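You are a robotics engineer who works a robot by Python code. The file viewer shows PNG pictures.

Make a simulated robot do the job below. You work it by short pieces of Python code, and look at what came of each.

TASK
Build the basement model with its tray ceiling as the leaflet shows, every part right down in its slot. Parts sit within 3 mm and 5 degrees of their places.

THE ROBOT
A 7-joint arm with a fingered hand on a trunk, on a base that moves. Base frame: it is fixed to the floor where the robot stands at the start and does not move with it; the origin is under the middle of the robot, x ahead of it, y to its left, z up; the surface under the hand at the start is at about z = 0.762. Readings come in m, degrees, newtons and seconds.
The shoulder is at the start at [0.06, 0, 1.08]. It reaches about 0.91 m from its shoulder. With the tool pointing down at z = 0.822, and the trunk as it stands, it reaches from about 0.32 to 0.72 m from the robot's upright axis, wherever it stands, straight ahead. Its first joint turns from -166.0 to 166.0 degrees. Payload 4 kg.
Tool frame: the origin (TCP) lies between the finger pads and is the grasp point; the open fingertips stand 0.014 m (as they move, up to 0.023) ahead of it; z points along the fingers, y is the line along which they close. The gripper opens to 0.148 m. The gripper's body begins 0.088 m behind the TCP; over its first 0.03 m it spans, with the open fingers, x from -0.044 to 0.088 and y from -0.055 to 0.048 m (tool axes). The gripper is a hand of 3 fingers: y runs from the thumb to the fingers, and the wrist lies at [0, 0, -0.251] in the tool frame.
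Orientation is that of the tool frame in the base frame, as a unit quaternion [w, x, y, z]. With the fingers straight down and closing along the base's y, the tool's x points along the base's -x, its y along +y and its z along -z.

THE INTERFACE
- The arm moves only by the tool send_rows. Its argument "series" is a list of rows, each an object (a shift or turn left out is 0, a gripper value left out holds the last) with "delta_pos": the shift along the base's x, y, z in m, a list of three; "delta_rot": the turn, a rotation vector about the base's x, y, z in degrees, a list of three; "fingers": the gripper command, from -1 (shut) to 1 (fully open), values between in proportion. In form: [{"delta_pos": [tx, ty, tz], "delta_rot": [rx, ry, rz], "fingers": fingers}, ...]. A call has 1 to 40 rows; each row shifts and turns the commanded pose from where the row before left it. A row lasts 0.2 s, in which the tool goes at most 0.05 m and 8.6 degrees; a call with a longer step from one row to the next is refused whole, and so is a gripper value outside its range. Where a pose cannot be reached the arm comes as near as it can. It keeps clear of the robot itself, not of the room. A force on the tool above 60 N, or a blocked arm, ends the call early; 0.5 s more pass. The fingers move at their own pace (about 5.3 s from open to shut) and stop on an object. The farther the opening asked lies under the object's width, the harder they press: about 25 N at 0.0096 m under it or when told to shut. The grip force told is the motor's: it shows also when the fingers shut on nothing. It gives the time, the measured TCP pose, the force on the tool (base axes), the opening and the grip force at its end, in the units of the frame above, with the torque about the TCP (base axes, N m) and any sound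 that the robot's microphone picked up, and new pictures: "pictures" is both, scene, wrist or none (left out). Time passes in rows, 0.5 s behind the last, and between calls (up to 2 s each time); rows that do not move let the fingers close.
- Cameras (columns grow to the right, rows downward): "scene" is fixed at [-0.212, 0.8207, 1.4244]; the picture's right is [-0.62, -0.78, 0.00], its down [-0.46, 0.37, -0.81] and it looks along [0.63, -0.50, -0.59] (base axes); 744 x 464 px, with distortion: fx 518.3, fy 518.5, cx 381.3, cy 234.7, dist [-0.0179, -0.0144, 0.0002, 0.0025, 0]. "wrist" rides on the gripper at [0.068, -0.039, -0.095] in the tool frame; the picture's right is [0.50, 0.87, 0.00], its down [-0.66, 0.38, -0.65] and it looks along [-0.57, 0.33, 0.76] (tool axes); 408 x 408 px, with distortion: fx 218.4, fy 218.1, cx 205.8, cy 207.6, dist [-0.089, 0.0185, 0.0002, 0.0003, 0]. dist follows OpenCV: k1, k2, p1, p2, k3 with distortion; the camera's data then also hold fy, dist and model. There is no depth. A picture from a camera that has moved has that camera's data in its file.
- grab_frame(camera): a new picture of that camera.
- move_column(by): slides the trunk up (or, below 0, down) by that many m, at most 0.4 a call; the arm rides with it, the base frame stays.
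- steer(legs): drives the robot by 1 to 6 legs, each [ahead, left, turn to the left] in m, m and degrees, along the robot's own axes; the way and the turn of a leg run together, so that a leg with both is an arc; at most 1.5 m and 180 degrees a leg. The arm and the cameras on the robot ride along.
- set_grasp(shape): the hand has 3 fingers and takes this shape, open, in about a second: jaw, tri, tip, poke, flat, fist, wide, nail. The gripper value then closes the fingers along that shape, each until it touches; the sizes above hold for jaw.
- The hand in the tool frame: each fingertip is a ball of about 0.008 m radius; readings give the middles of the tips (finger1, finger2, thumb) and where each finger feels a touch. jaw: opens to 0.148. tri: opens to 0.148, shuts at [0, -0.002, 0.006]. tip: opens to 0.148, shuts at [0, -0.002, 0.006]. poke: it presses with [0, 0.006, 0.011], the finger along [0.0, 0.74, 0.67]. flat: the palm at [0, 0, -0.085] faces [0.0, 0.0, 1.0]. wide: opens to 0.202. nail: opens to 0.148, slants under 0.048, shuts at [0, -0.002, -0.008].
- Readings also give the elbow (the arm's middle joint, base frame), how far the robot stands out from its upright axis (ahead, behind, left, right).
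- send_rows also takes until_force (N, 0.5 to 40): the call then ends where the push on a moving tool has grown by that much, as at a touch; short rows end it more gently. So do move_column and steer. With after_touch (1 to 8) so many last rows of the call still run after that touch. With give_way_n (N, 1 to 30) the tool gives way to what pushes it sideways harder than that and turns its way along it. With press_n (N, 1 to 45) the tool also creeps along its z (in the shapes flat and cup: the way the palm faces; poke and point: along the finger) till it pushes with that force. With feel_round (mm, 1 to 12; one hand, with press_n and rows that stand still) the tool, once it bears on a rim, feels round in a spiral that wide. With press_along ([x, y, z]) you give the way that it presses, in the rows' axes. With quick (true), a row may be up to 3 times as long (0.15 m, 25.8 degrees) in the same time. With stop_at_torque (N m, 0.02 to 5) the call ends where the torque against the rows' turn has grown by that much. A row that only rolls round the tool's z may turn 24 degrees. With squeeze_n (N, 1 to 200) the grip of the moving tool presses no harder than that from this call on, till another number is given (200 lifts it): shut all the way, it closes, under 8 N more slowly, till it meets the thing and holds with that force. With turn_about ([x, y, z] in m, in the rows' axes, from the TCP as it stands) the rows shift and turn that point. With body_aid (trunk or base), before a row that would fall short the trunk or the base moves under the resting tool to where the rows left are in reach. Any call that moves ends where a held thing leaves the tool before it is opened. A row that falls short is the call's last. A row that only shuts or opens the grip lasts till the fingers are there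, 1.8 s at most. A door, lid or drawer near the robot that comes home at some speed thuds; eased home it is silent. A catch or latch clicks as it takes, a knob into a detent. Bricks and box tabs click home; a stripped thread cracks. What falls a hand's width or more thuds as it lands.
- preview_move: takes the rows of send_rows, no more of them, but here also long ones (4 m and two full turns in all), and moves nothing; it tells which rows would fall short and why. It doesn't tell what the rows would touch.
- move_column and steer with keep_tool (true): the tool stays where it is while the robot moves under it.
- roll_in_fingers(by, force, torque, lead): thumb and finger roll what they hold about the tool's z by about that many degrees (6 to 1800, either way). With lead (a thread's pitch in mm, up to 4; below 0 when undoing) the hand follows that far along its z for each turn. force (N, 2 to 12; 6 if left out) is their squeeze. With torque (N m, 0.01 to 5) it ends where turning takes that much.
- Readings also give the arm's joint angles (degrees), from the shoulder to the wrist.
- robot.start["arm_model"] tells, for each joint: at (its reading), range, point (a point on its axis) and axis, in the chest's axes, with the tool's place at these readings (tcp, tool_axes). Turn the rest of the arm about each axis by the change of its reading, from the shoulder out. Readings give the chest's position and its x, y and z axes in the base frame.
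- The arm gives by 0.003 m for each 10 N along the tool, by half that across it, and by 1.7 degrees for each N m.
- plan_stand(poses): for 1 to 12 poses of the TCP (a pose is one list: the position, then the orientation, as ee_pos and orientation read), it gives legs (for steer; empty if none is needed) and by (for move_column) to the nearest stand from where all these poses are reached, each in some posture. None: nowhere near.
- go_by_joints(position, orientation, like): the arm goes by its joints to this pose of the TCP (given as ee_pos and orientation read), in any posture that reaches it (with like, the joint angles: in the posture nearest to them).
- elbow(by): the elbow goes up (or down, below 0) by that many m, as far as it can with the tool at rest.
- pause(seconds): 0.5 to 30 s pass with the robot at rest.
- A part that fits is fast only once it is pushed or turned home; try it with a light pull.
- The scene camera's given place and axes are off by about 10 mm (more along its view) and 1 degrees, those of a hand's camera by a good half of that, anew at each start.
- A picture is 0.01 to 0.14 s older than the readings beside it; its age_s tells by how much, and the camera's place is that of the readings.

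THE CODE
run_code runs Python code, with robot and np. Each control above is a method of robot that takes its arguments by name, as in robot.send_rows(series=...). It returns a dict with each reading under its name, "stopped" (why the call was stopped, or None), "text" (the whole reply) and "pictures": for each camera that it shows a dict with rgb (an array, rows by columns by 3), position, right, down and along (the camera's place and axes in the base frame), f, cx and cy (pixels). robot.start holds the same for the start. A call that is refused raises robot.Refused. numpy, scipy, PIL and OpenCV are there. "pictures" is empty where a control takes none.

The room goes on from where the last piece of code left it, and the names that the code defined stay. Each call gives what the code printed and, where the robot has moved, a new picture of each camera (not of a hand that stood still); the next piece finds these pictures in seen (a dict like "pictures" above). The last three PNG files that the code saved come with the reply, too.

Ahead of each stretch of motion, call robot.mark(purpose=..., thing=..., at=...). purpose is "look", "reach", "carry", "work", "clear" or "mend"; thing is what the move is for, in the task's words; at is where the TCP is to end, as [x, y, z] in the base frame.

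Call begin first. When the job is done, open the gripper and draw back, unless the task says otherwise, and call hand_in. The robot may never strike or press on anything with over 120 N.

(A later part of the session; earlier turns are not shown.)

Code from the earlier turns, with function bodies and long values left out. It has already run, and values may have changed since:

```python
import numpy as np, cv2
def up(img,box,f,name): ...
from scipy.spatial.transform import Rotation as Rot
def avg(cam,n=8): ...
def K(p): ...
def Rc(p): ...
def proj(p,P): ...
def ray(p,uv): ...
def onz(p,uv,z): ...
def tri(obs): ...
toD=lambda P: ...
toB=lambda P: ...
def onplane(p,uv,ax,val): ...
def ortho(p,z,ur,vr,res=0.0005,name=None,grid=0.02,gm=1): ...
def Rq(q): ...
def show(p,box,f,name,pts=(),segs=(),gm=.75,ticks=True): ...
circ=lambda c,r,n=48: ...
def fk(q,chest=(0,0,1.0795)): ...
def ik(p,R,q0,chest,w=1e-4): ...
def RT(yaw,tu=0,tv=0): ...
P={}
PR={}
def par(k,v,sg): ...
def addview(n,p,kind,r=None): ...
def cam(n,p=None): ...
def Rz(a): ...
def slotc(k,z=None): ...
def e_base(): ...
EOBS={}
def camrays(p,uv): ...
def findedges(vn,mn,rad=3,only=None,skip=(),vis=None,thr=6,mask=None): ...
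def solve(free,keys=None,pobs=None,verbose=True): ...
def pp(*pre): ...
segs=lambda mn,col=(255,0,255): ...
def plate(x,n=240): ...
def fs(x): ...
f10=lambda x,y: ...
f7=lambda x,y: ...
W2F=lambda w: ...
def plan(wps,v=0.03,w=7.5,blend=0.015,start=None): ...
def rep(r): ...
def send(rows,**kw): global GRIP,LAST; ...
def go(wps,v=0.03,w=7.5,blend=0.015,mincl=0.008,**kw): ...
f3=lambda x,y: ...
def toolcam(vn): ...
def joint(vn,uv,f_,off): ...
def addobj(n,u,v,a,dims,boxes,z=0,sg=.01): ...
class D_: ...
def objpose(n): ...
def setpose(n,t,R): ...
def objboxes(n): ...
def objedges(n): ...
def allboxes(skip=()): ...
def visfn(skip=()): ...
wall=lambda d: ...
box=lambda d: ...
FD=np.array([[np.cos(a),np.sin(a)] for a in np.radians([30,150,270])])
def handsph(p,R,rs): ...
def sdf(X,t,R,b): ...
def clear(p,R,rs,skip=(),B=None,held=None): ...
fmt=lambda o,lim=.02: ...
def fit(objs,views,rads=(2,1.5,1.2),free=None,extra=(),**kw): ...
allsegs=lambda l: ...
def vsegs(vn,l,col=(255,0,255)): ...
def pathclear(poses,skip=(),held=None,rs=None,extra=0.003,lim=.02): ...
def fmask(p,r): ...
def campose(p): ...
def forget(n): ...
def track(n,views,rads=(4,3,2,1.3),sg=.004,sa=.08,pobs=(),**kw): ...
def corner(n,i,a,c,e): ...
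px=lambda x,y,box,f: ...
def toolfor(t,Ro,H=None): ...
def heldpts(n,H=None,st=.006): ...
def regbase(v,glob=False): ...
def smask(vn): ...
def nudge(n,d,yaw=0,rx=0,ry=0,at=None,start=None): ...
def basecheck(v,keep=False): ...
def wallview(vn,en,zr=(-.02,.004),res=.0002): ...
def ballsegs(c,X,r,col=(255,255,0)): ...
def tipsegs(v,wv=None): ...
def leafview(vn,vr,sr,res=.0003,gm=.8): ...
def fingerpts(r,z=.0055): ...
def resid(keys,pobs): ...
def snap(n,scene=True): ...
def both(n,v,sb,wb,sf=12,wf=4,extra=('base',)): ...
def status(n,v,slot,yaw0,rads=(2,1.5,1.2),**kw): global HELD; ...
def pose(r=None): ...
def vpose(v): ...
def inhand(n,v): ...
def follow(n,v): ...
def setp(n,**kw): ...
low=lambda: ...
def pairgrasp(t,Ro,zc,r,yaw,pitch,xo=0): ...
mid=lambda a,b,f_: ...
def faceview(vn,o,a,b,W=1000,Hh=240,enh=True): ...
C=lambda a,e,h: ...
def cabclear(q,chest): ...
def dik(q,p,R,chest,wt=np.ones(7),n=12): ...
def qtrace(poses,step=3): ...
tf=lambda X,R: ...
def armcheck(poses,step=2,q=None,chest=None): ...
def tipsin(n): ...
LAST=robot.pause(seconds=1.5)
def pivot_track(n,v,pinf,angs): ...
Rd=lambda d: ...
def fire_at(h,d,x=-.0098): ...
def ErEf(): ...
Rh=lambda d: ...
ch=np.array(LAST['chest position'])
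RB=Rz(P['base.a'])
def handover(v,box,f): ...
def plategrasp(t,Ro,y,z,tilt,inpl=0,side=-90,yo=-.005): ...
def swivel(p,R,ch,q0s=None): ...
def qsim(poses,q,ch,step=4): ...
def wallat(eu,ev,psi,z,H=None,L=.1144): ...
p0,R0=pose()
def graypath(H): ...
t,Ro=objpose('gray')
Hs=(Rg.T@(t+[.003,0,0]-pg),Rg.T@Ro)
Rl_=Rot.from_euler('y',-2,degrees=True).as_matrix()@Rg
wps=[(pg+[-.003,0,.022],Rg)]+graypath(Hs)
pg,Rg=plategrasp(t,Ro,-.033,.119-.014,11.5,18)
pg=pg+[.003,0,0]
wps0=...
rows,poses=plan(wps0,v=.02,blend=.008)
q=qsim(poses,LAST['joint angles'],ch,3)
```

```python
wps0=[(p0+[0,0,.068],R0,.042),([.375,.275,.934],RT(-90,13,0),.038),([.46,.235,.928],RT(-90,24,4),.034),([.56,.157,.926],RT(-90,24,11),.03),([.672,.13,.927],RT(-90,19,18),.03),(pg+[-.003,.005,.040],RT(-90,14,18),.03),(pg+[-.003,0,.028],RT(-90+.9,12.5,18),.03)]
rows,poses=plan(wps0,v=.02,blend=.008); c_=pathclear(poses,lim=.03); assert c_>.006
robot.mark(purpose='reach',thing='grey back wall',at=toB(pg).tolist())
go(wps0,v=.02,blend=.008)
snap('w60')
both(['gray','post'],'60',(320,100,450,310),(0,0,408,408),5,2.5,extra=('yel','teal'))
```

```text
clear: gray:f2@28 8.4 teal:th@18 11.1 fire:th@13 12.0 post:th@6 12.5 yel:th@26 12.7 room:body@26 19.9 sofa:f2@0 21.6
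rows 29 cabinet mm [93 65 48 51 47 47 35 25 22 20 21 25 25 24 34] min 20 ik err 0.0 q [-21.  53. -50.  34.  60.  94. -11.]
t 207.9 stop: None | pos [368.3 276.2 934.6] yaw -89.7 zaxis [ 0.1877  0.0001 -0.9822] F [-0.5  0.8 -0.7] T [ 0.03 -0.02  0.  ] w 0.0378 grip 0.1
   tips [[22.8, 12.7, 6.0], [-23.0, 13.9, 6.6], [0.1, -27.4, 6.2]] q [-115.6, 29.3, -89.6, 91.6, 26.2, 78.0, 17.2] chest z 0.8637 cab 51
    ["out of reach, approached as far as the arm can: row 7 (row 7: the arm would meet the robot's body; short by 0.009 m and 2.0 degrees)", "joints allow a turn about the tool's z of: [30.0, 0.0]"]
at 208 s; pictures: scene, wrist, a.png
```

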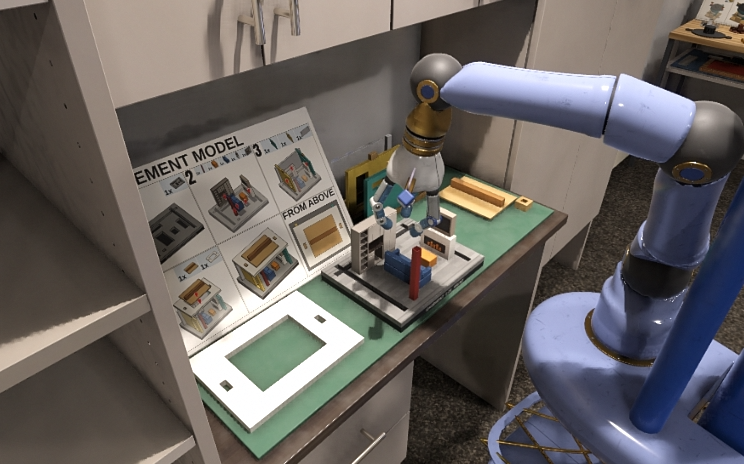

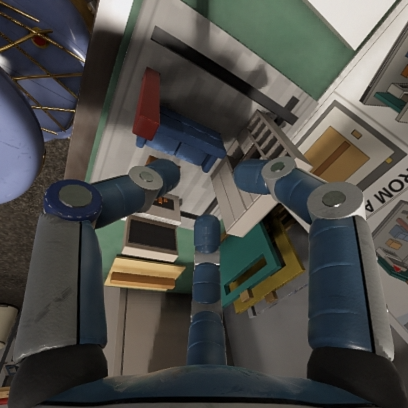

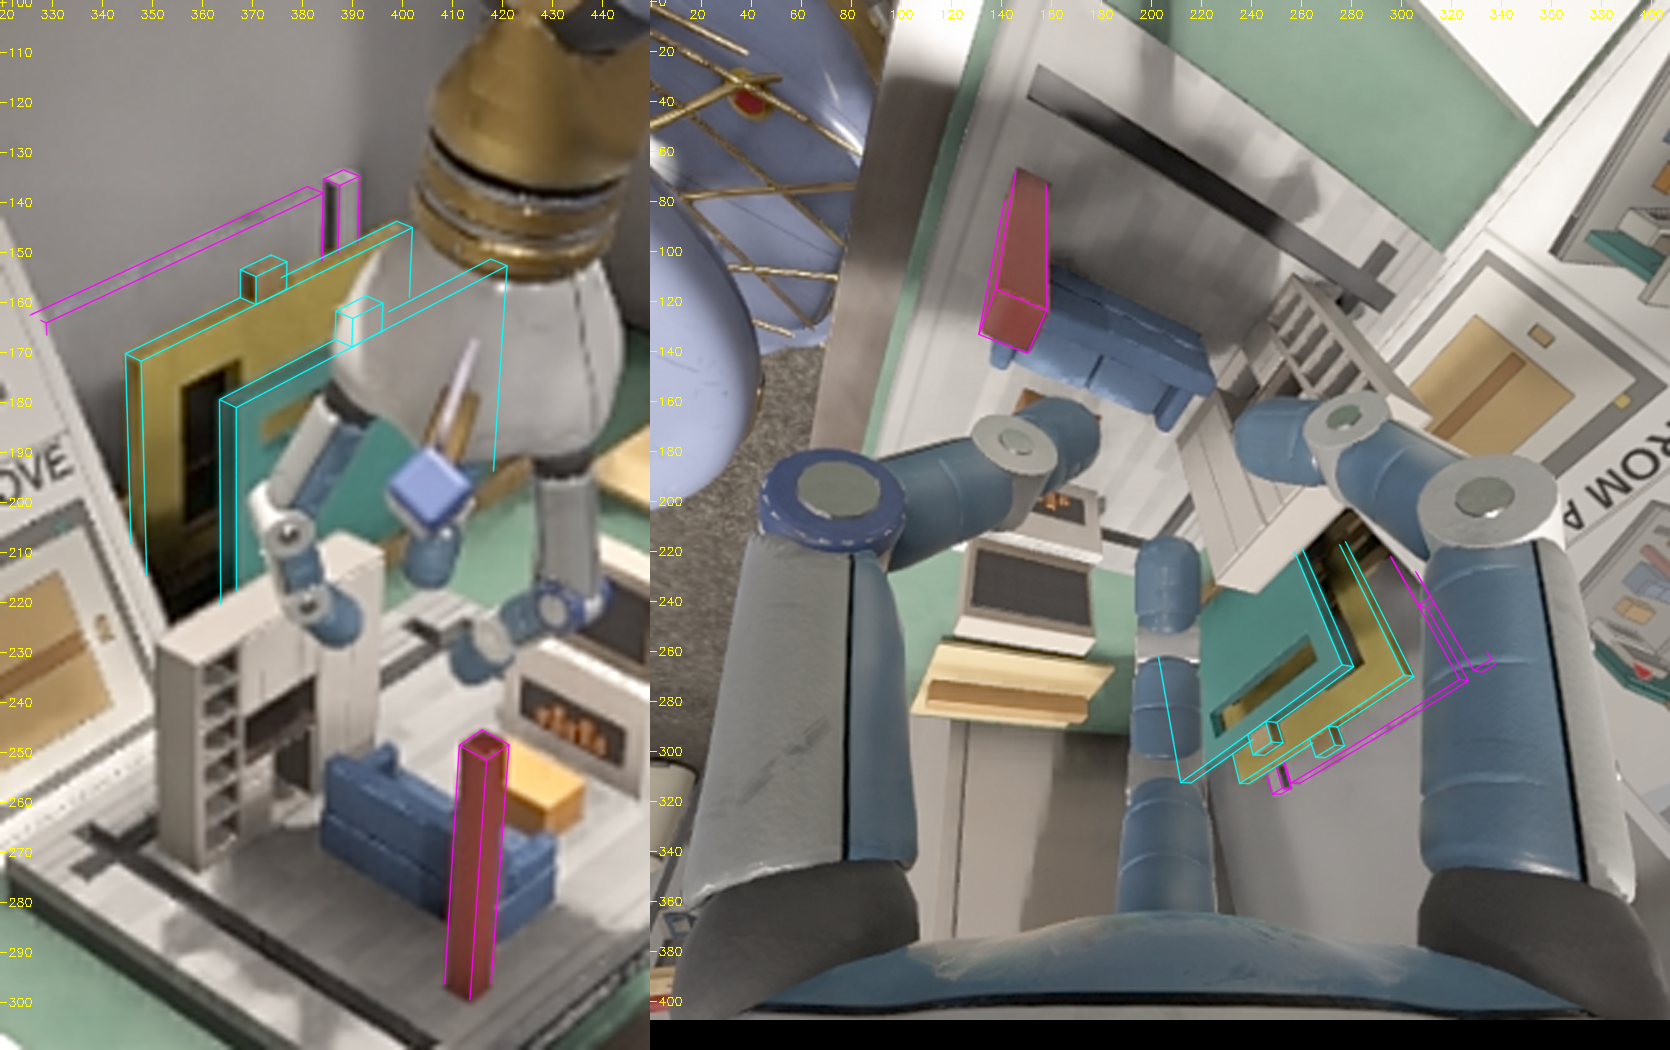

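```python
p0,R0=pose(); print(robot.preview_move(series=[{}])['text']); print([np.round(toB(p0+R0@np.array(x)),4) for x in LAST['fingertips']])
wps1=[([.465,.24,.929],RT(-90,22,3),.034)]+wps0[3:]
rows,poses=plan(wps1,v=.02,blend=.008); c_=pathclear(poses,lim=.03); qsim(poses,LAST['joint angles'],ch,2); print(robot.preview_move(series=rows)['text'])
```

```text
every row is in reach
fingertips at the last pose, as now bent (base frame): [[0.336, 0.349, 0.931], [0.343, 0.304, 0.931], [0.3, 0.321, 0.923]]
[array([0.3367, 0.3508, 0.931 ]), array([0.3447, 0.3056, 0.9306]), array([0.3011, 0.3226, 0.9231])]
clear: gray:f2@23 8.4 teal:th@13 11.1 yel:th@20 12.7 fire:th@7 13.5 post:th@0 17.2 room:body@10 18.2
1 [-113.   29.  -89.   92.   26.   75.   15.] 0.0 elbow [0.02 0.16 1.16] wrist [0.332 0.266 1.177] cab 44
3 [-109.   29.  -88.   92.   27.   69.   12.] 0.0 elbow [0.04 0.17 1.16] wrist [0.35  0.248 1.171] cab 39
5 [-104.   29.  -85.   93.   29.   64.    8.] 0.0 elbow [0.05 0.16 1.16] wrist [0.369 0.229 1.163] cab 36
7 [-96.  28. -82.  92.  31.  61.   3.] 0.0 elbow [0.07 0.16 1.16] wrist [0.394 0.196 1.159] cab 25
9 [-87.  27. -77.  91.  35.  60.  -3.] 0.0 elbow [0.1  0.15 1.16] wrist [0.421 0.161 1.156] cab 22
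11 [-77.  27. -72.  89.  39.  61.  -9.] 0.0 elbow [0.12 0.14 1.16] wrist [0.447 0.126 1.152] cab 22
13 [-65.  31. -67.  82.  45.  65. -13.] 0.0 elbow [0.16 0.13 1.15] wrist [0.483 0.1   1.151] cab 20
15 [-53.  37. -61.  71.  51.  72. -14.] 0.0 elbow [0.21 0.12 1.12] wrist [0.527 0.081 1.152] cab 23
17 [-41.  44. -57.  56.  56.  79. -12.] 0.0 elbow [0.25 0.1  1.09] wrist [0.571 0.062 1.152] cab 26
19 [-32.  48. -54.  45.  59.  85. -11.] 0.0 elbow [0.29 0.07 1.07] wrist [0.598 0.033 1.153] cab 25
21 [-24.  51. -52.  38.  60.  91. -11.] 0.0 elbow [0.3  0.04 1.06] wrist [ 0.611 -0.005  1.154] cab 25
23 [-21.  53. -51.  34.  60.  94. -12.] 0.0 elbow [0.31 0.03 1.05] wrist [ 0.62  -0.02   1.143] cab 35
min cab 20
every row is in reach
fingertips at the last pose, as now bent (base frame): [[0.667, 0.173, 0.915], [0.676, 0.131, 0.901], [0.633, 0.147, 0.899]]
at 208 s; pictures: scene, wrist
```

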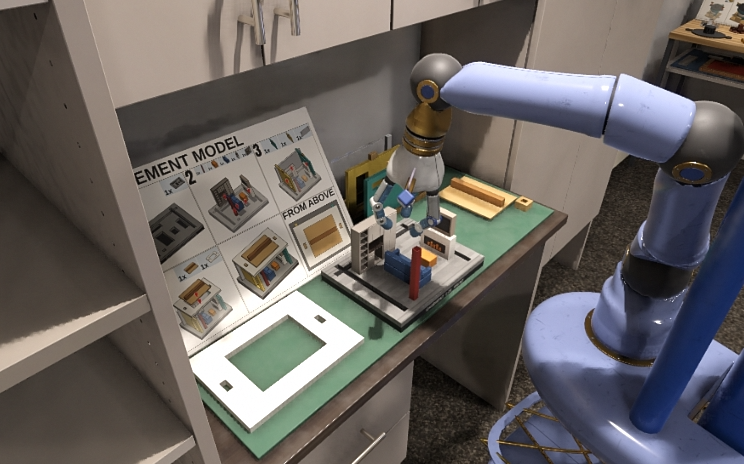

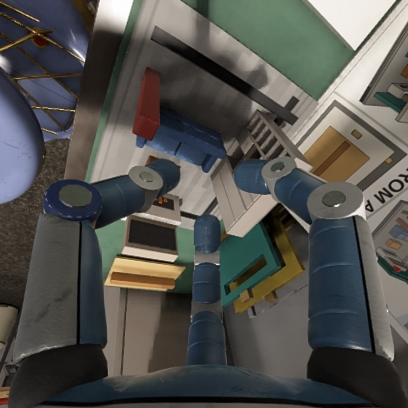

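```python
go(wps1,v=.02,blend=.008)
snap('w61')
both(['gray'],'61',(320,90,430,220),(0,0,408,408),7,2.5,extra=('yel','teal'))
```

```text
rows 24 cabinet mm [47 41 38 30 22 21 21 20 25 25 24 29] min 20 ik err 0.0 q [-21.  54. -51.  34.  60.  94. -12.]
t 213.2 stop: None | pos [671.6  54.9 910. ] yaw -91.3 zaxis [ 0.2116  0.3064 -0.9281] F [ 0.1 -0.2  0.7] T [ 0.    0.02 -0.02] w 0.0313 grip 0.1
   tips [[20.2, 12.3, 5.8], [-19.6, 12.6, 6.5], [0.3, -23.0, 6.0]] q [-20.8, 52.4, -49.4, 35.4, 58.2, 93.1, -11.9] chest z 0.8636 cab 35
    ["joints allow a turn about the tool's z of: [180.0, -160.0]"]
at 213 s; pictures: scene, wrist, a.png
```

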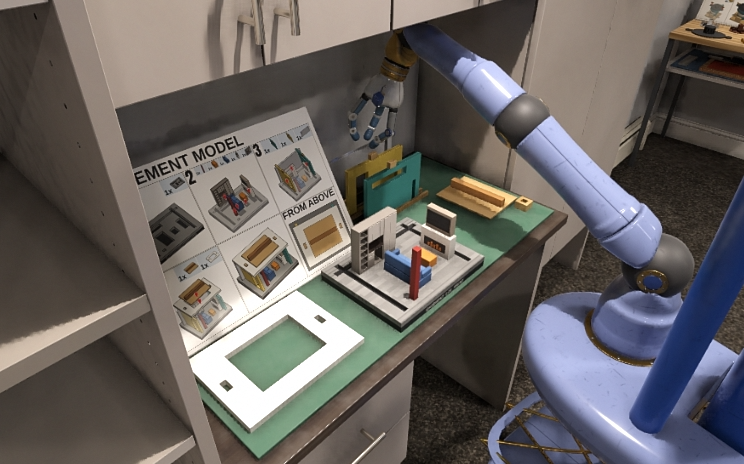

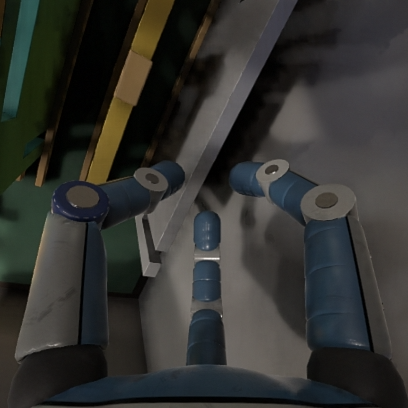

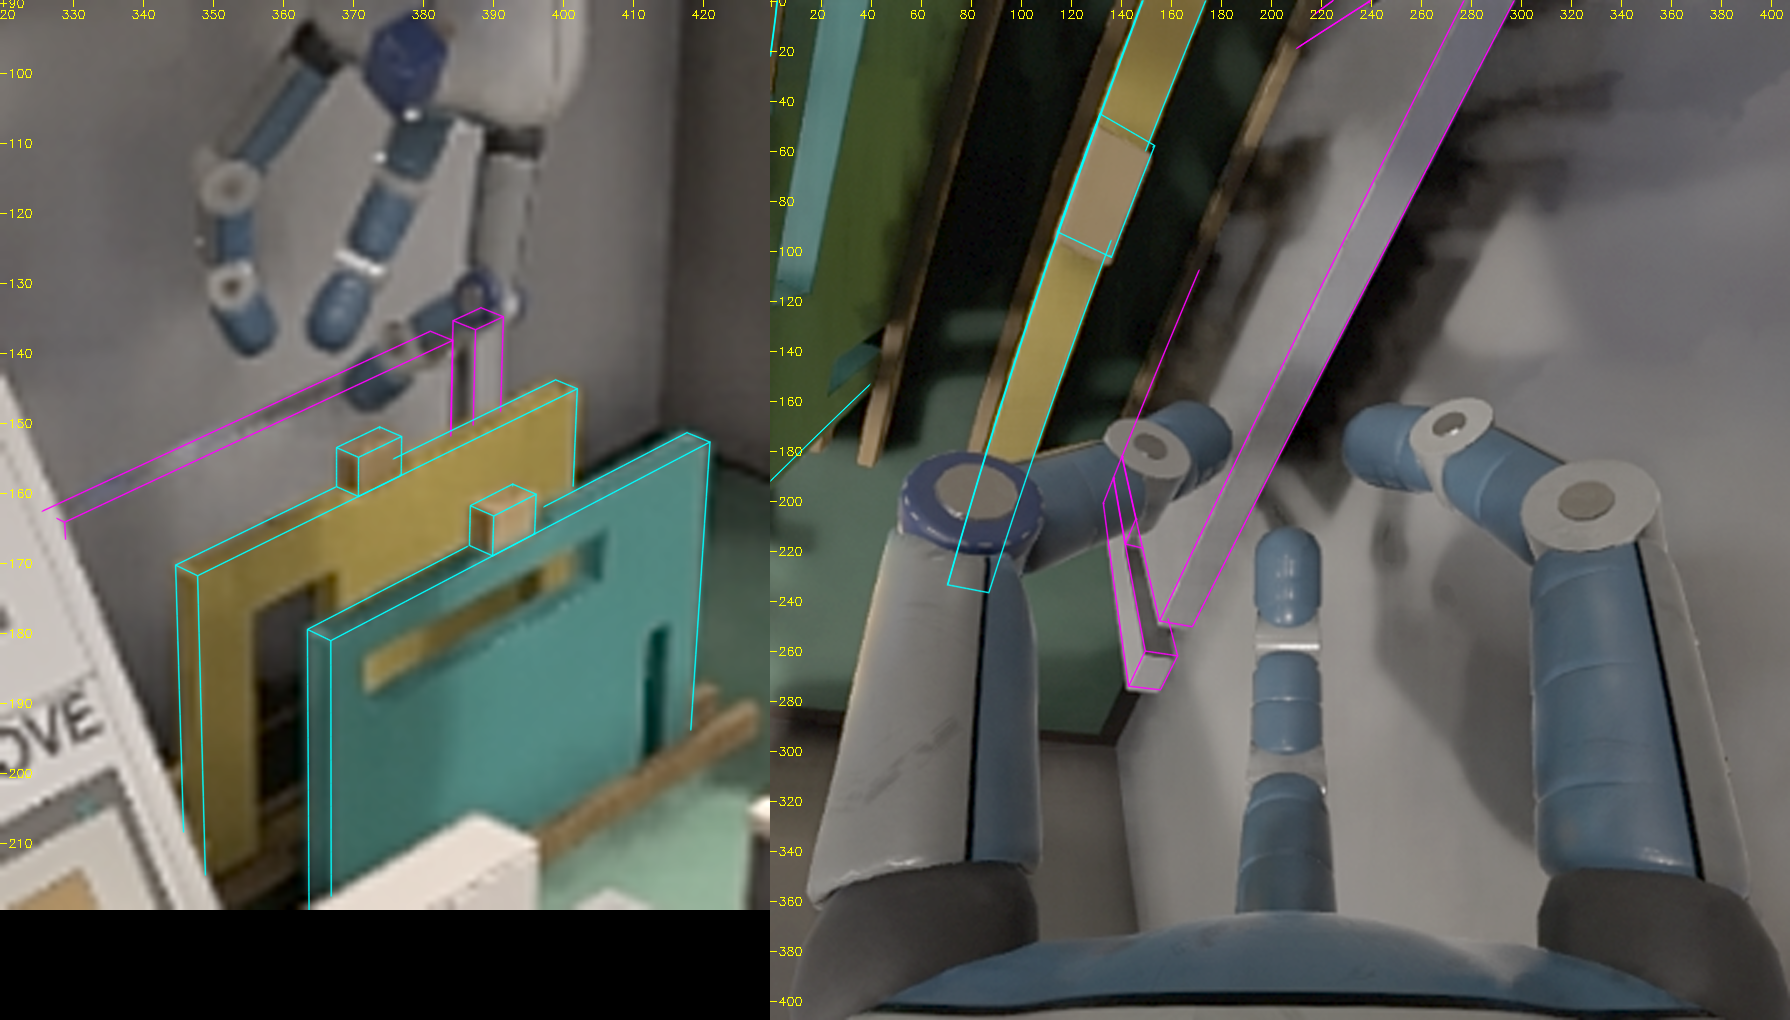

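```python
def regobj(v,objs,rads=(3,2,1.3)):
    for rad in rads:
        vis=visfn()
        for o in objs: findedges(v,o,rad,vis=vis)
        solve([v],[(v,o) for o in objs],[],verbose=False)
    pp(v)
    for o in objs: del EOBS[v,o]
regobj('w61',['gray','yel']); pv,Rv=vpose('w61'); off=pv-pose()[0]; print(off); tipsin('gray')
wps=[(pg+[-.003,0,.016]-off,Rg,.03),(pg+[-.002,0,.006]-off,Rg,.03),(pg-off,Rg,.026)]
for p,R,w_ in wps:
    print([np.round((p+off+R@np.r_[d*(w_/2+.008),.006]-t)@Ro*1000,1).tolist() for d in FD],fmt(clear(p+off,R,w_/2+.008),.02))
```

```text
w61.tx -0.2±0.2; w61.rx -0.5±1.1; w61.ty -0.8±0.3; w61.ry 1.6±0.9; w61.tz 0.7±0.2; w61.rz 1.4±1.0
[0. 0. 0.]
tips in part [[15.0, -15.6, 141.9], [16.7, -53.3, 129.3], [-18.7, -33.2, 128.1]]
[[15.0, -13.9, 129.9], [17.5, -51.8, 117.8], [-17.5, -32.8, 116.9]] gray:f2 3.3 yel:th 7.9 room:f2 18.7
[[16.0, -13.9, 119.9], [18.5, -51.8, 107.8], [-16.5, -32.9, 106.9]] gray:f1 1.9 yel:th 2.4 room:f2 17.7
[[17.2, -15.6, 113.1], [19.4, -50.2, 102.1], [-12.6, -32.9, 101.3]] gray:th -1.4 yel:th 0.6 room:body 15.7
at 213 s; pictures: none, as the robot has not moved
```

```python
r=go(wps,v=.006,w=3,blend=.002,until_force=4)
tipsin('gray')
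if not r['stopped']:
    du=toB(np.array([-.001,0,0])).tolist()
    send([{'fingers':-1,'delta_pos':du},{'delta_pos':du},{'delta_pos':du},{'fingers':-1},{},{}],squeeze_n=14)
snap('w62'); regobj('w62',['yel','teal']); track('gray',['w62','s62'],(6,4,3,2,1.3)); tipsin('gray'); HELD=inhand('gray','w62')
both(['gray'],'62',(320,90,430,220),(0,0,408,408),7,2.5,extra=('yel','teal'))
```

```text
rows 7 cabinet mm [37 45 55 61] min 37 ik err 0.0 q [-20.  55. -48.  35.  59.  92. -14.]
t 215.1 stop: None | pos [676.6  57.5 882.9] yaw -89.3 zaxis [ 0.1859  0.3126 -0.9315] F [ 0.1  0.7 -0.8] T [ 0.    0.   -0.03] w 0.0274 grip 0.0
   tips [[15.4, 9.3, 4.6], [-15.9, 9.9, 5.4], [-0.3, -20.4, 4.5]] q [-20.7, 54.3, -48.1, 36.5, 58.1, 91.6, -14.6] chest z 0.8636 cab 62
    ["joints allow a turn about the tool's z of: [190.0, -160.0]"]
tips in part [[16.7, -17.6, 114.5], [19.4, -47.1, 104.3], [-11.4, -32.5, 103.8]]
t 217.4 stop: None | pos [672.4  57.4 882.9] yaw -89.3 zaxis [ 0.1859  0.3126 -0.9315] F [ 0.4  0.5 -0.3] T [-0.01  0.07  0.01] w 0.0103 grip 14.3
   tips [[5.5, 5.5, 5.0], [-5.5, 3.8, 4.6], [-0.1, -16.8, 5.7]] q [-21.6, 53.5, -48.3, 38.4, 57.7, 91.2, -15.3] chest z 0.8636 cab 61
    ['mean force: [-0.36, 0.11, 0.24]', 'touch: [-, -, [0.0, -0.0117, 0.0056]]', "joints allow a turn about the tool's z of: [190.0, -160.0]"]
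w62.tx -0.3±0.2; w62.rx 1.4±1.4; w62.ty -1.0±0.3; w62.ry -2.0±1.3; w62.tz -0.4±0.4; w62.rz 1.5±1.3
n 129 median px 0.14090316699897995
gray pos [670.9  90.5 773.7] yaw,rx,ry [ 0.77 -0.29 -1.41] sd [0.12 0.27 0.26 0.09 0.19 0.1 ]
tips in part [[11.5, -26.5, 107.8], [10.3, -37.0, 104.5], [-10.1, -31.5, 101.4]]
in hand [ -2.1 -24.9 112.1]
at 217 s; pictures: scene, wrist, a.png
```

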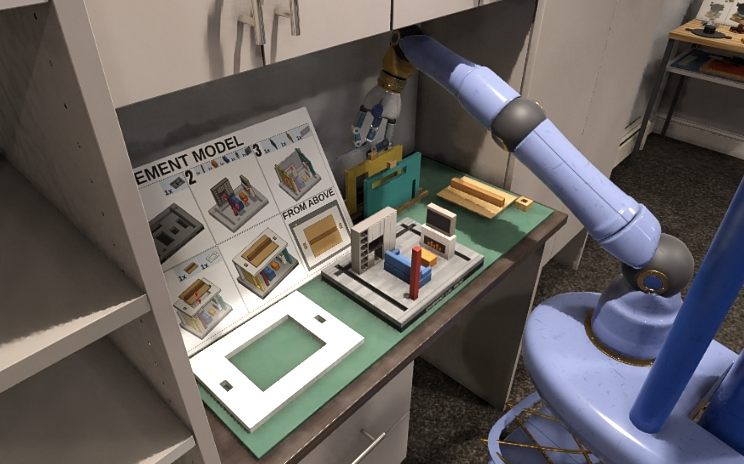

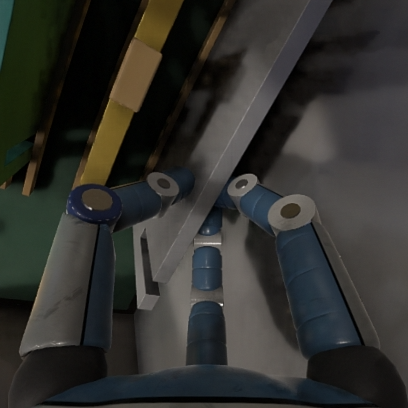

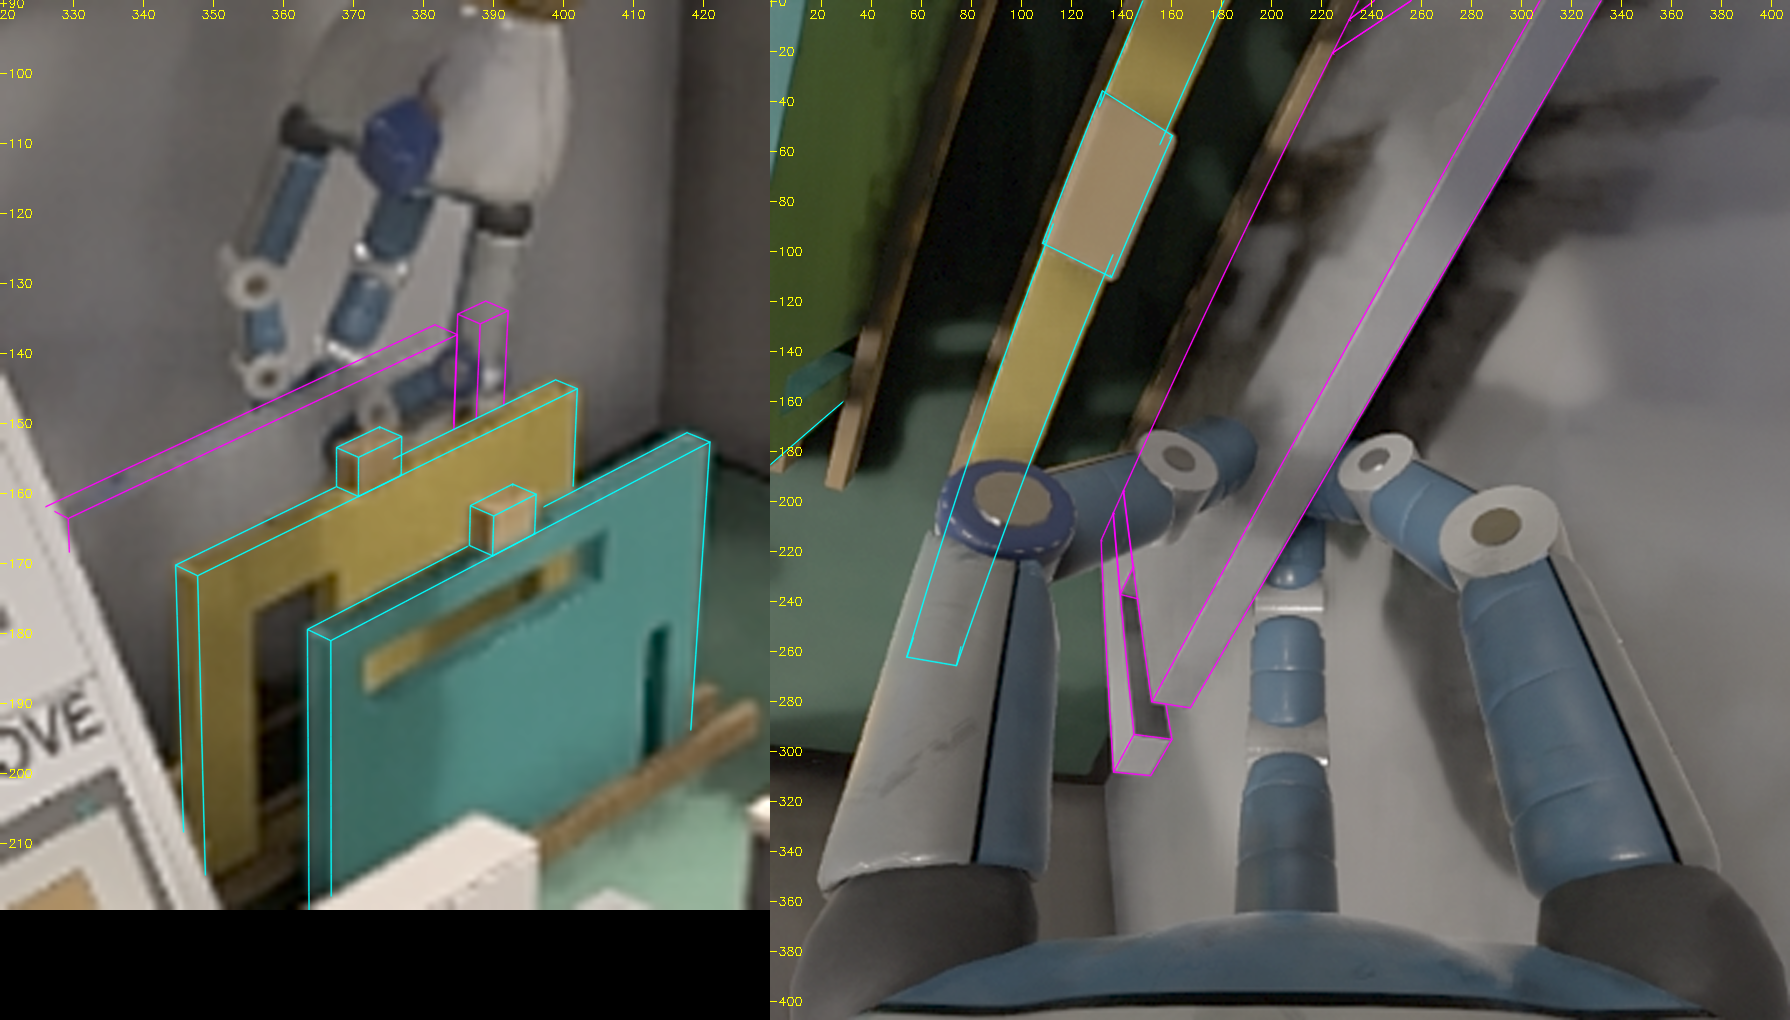

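```python
robot.mark(purpose='carry',thing='grey back wall',at=toB(toolfor(slotc('B')-[0,0,.01],RB)[0]).tolist())
p0,R0=pose()
go([(p0+[-.002,0,.020],R0)],v=.007)
snap('w63'); follow('gray','w63'); regobj('w63',['yel','teal']); track('gray',['w63','s63'],(6,4,3,2,1.3)); tipsin('gray'); HELD=inhand('gray','w63')
both(['gray'],'63',(320,90,430,220),(0,0,408,408),7,2.5,extra=('yel','teal'))
```

```text
rows 5 cabinet mm [58 47 40] min 41 ik err 0.0 q [-19.  54. -48.  32.  58.  95. -12.]
t 218.6 stop: None | pos [670.9  56.4 903.6] yaw -89.3 zaxis [ 0.1873  0.3111 -0.9317] F [ 0.1  0.2 -0.8] T [-0.04  0.01  0.03] w 0.01 grip 14.0
   tips [[5.1, 5.2, 5.2], [-5.5, 3.8, 4.6], [-0.1, -16.8, 5.7]] q [-19.6, 53.6, -47.7, 33.2, 57.6, 94.3, -12.6] chest z 0.8636 cab 41
    ['touch: [-, -, [0.0, -0.0126, 0.0063]]', "joints allow a turn about the tool's z of: [180.0, -160.0]"]
w63.tx 0.4±0.2; w63.rx 0.2±1.3; w63.ty -0.7±0.3; w63.ry 0.5±1.0; w63.tz 0.2±0.3; w63.rz 3.3±1.1
n 123 median px 0.30904376913160264
gray pos [669.8  89.6 798.7] yaw,rx,ry [ 1.9  -2.48 -3.55] sd [0.14 0.31 0.31 0.08 0.16 0.14]
tips in part [[13.0, -30.4, 101.6], [11.7, -40.5, 98.3], [-8.6, -34.5, 96.3]]
in hand [ -1.  -22.6 108.2]
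at 219 s; pictures: scene, wrist, a.png
```

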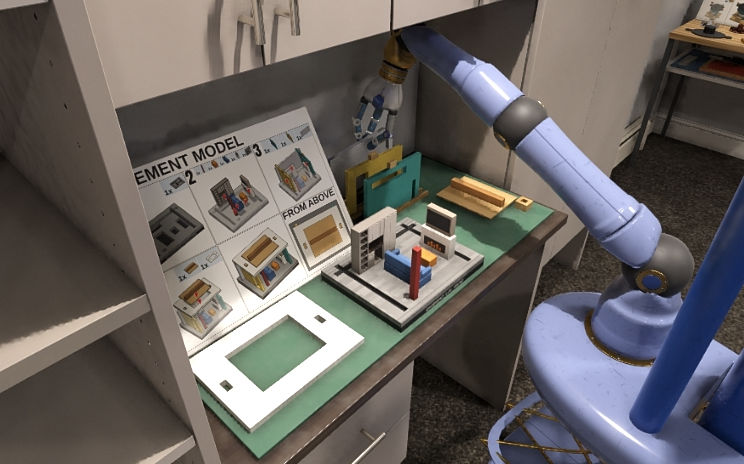

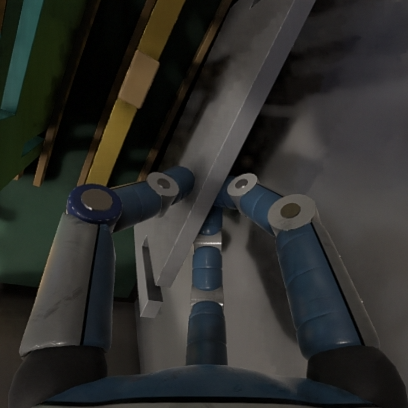

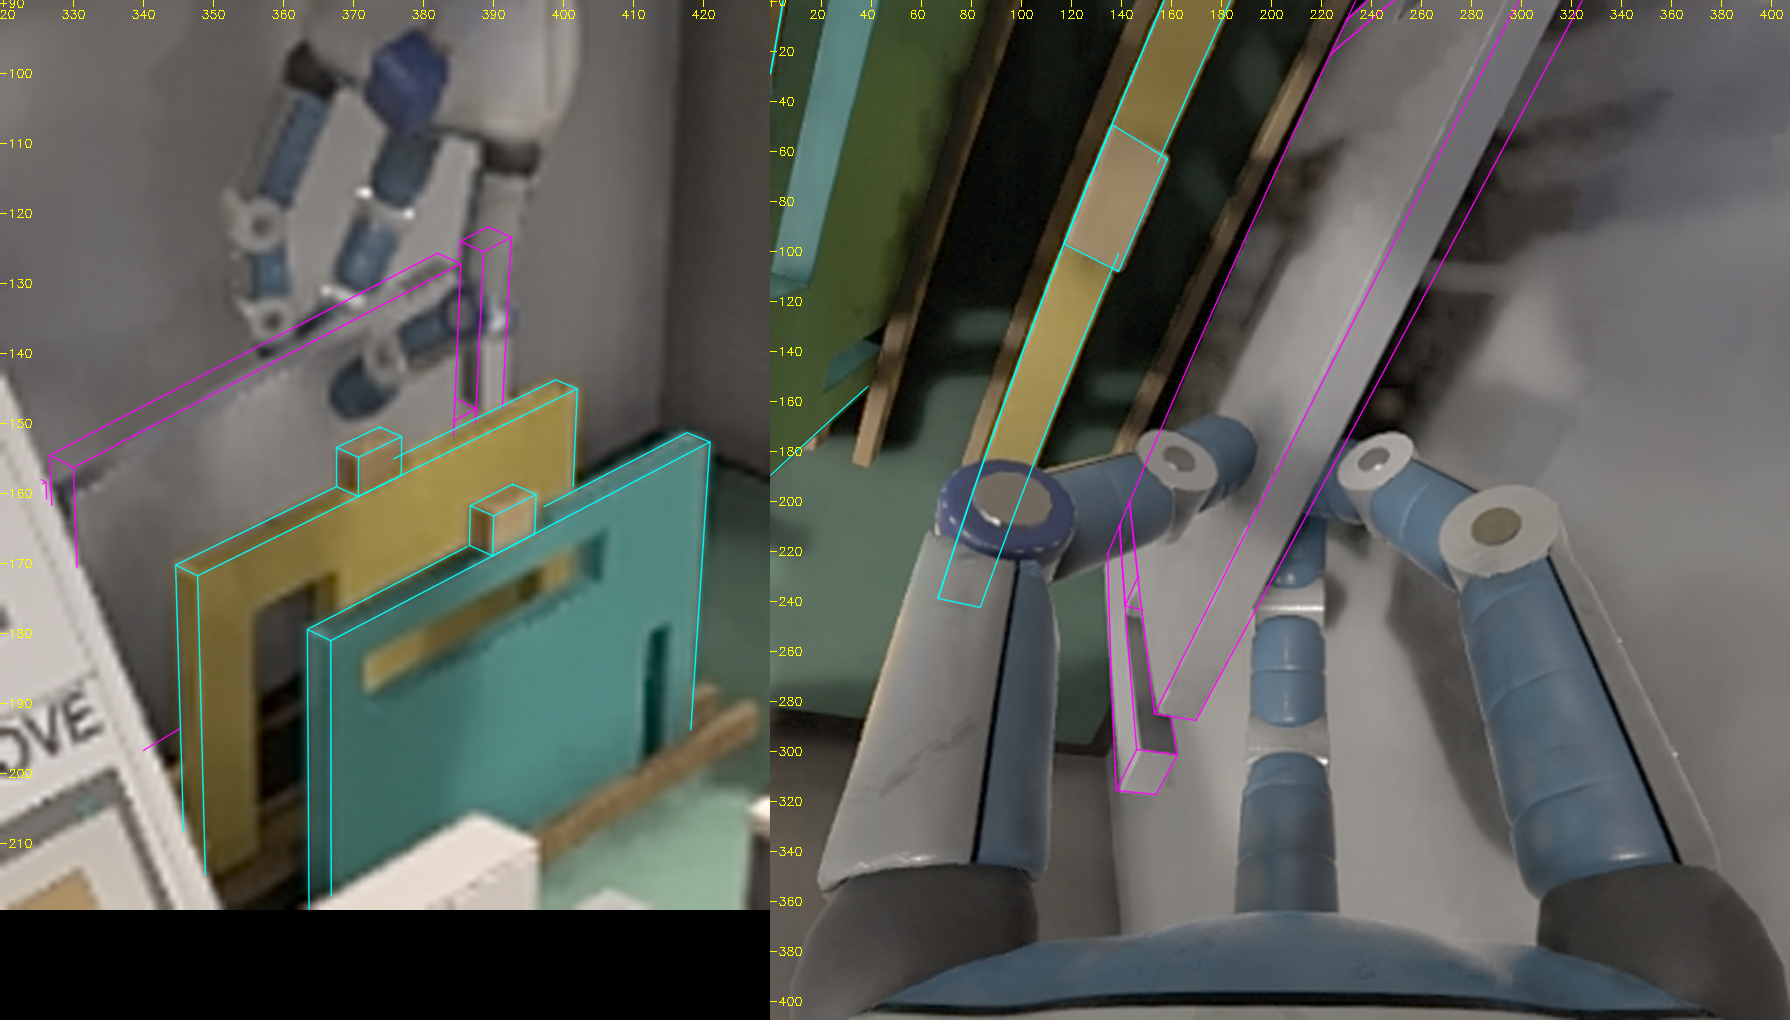

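```python
def manual(n,pobs,edges={},sg=.004,sa=.15):
    forget(n); ks=[n+'.'+k for k in ('u','v','z','a','rx','ry')]
    for k in ks: PR[k]=(P[k],sg if k[-1] in 'uvz' else sa)
    for v,E in edges.items(): EOBS[v,n]=[(en,camrays(cam(v),pts),np.array(pts)) for en,pts in E.items()]
    solve(ks,[(v,n) for v in edges],pobs); forget(n); print(n,np.round(objpose(n)[0]*1000,1),np.round(np.degrees([P[k] for k in ks[3:]]),2))
po=[('w63',corner('gray',0,0,0,1),(153,285.5),.7),('w63',corner('gray',0,1,0,1),(169.5,288),.7),('w63',corner('gray',2,0,0,1),(137.5,316.5),.7),('w63',corner('gray',2,1,0,1),(153.5,318),.7)]
manual('gray',po,{'w63':{'0.z1x0':[(288.5,1),(265.5,53),(235,119)],'0.z1x1':[(313,1),(282,66),(247,137)]},'s63':{'0.z1x0':[(334,156.5),(350,146.5)]}})
track('gray',['w63','s63'],(2,1.5,1.2),skip=['0.z0','3.z0','4.z0','1.z0','2.z0']); tipsin('gray'); HELD=inhand('gray','w63')
both(['gray'],'63',(320,90,430,220),(100,0,408,340),7,3,extra=())
```

```text
n 16 median px 0.2999273380608055
gray [669.1  88.  797.9] [ 2.68 -3.44 -3.96]
n 129 median px 0.2594707388912468
gray pos [668.6  84.  793.3] yaw,rx,ry [ 2.67 -3.75 -2.24] sd [0.19 0.34 0.33 0.08 0.16 0.17]
tips in part [[12.0, -27.5, 106.9], [10.7, -37.6, 103.4], [-9.6, -31.3, 101.0]]
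in hand [ -7.9 -25.  111.3]
at 219 s; pictures: a.png
```

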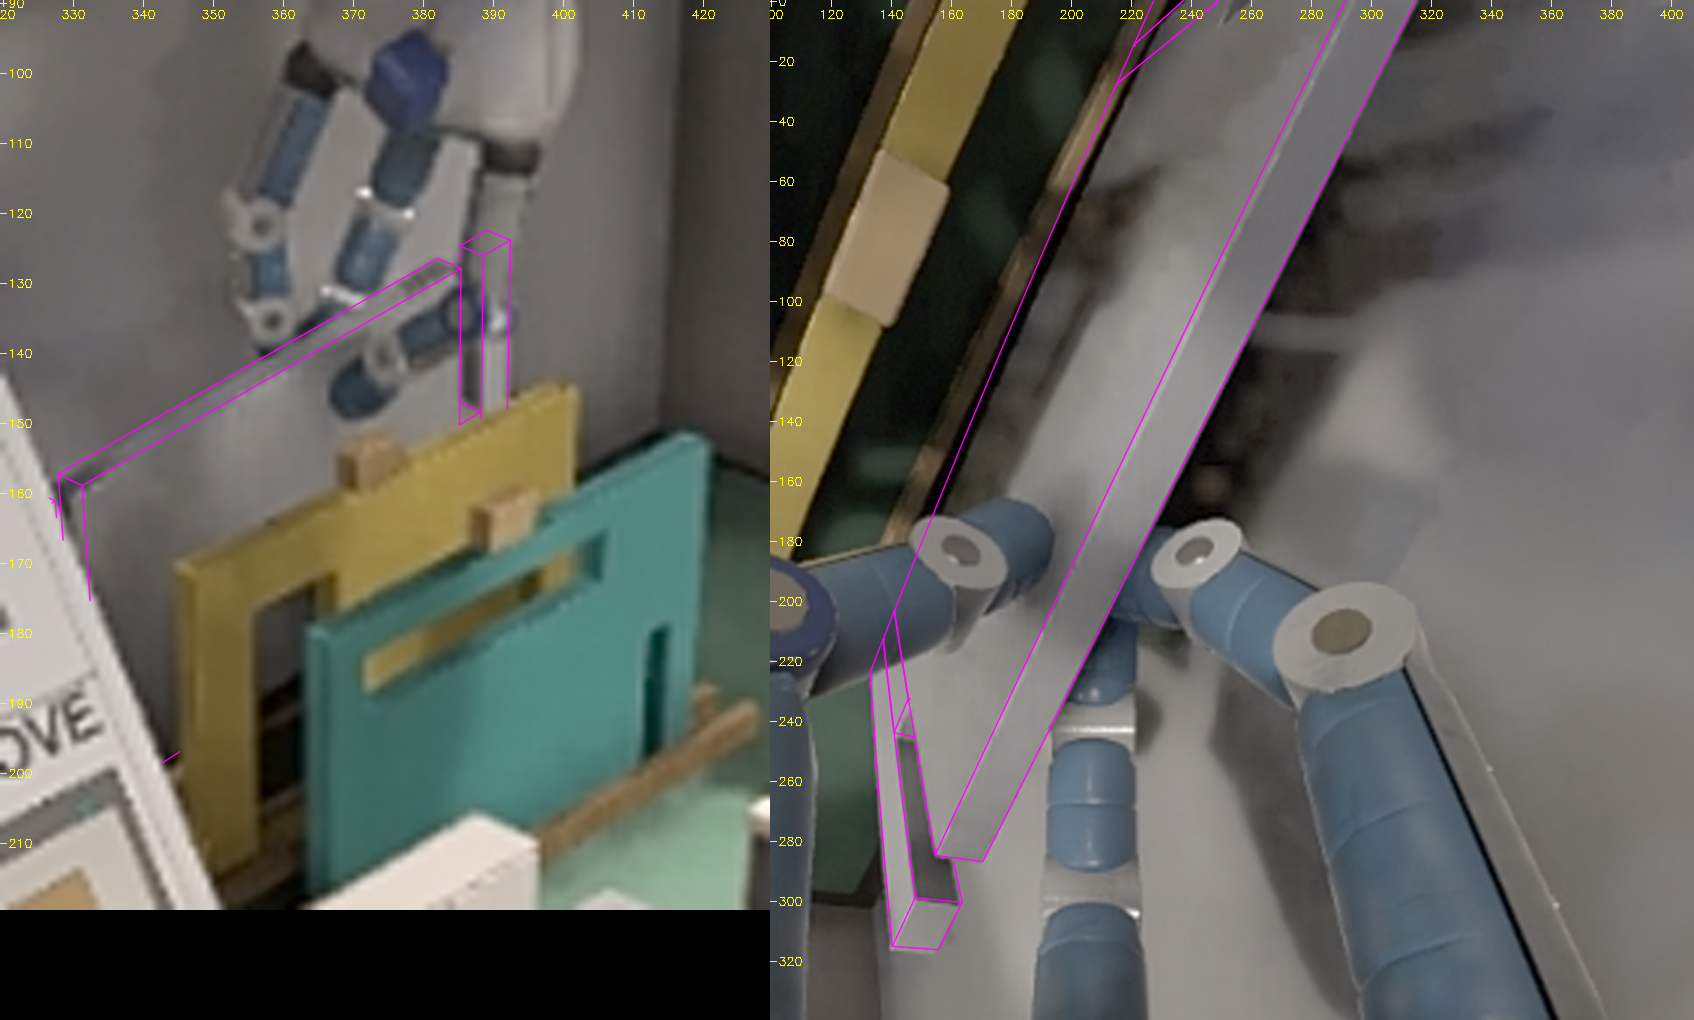

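```python
setpose('yel',objpose('yel')[0],objpose('yel')[1])
wps=[wallat(.672,.15,8,.802),wallat(.693,.08,28,.809),wallat(.688,.012,48,.812),wallat(.64,-.024,55,.813)]
rows,poses=plan(wps,v=.014,w=4.5,blend=.008); pathclear(poses,skip=('gray',),held=heldpts('gray'),rs=.013,lim=.03)
go(wps,v=.014,w=4.5,blend=.008,squeeze_n=22)
snap('w64'); follow('gray','w64'); track('gray',['w64','s64'],(4,3,2,1.3)); tipsin('gray'); H64=inhand('gray','w64'); print(np.degrees(Rot.from_matrix(HELD[1].T@H64[1]).as_rotvec()))
both(['gray'],'64',(340,90,490,230),(0,0,408,408),6,2.5,extra=('yel','teal','tray'))
```

```text
clear: rails:held@0 1.2 room:body@19 7.9 tray:held@19 11.4 yel:th@5 13.9
rows 20 cabinet mm [39 38 36 34 31 27 21 19 20 22] min 20 ik err 0.0 q [-48.  24. -77.  94.  43.  67.  11.]
t 223.0 stop: None | pos [ 522.6 -115.1  922.4] yaw -147.2 zaxis [ 0.3924  0.0764 -0.9166] F [-0.7 -0.2 -1.2] T [-0.04  0.01  0.  ] w 0.0106 grip 22.4
   tips [[5.1, 5.2, 5.2], [-4.7, 3.1, 3.4], [-0.2, -15.8, 5.2]] q [-49.3, 26.4, -80.3, 94.1, 46.2, 68.4, 8.4] chest z 0.8652 cab 24
    ['touch: [-, -, [0.0003, -0.0117, 0.0062]]', "joints allow a turn about the tool's z of: [180.0, -200.0]"]
n 188 median px 0.33221980314001764
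gray pos [545.3 -93.6 812.4] yaw,rx,ry [-54.47  -2.02  -1.38] sd [0.19 0.21 0.18 0.09 0.12 0.17]
tips in part [[12.4, -27.8, 106.4], [10.1, -37.4, 103.9], [-8.3, -31.6, 101.5]]
in hand [-11.6 -23.  110.9]
[-2.0948 -1.3182  0.1355]
at 223 s; pictures: scene, wrist, a.png
```

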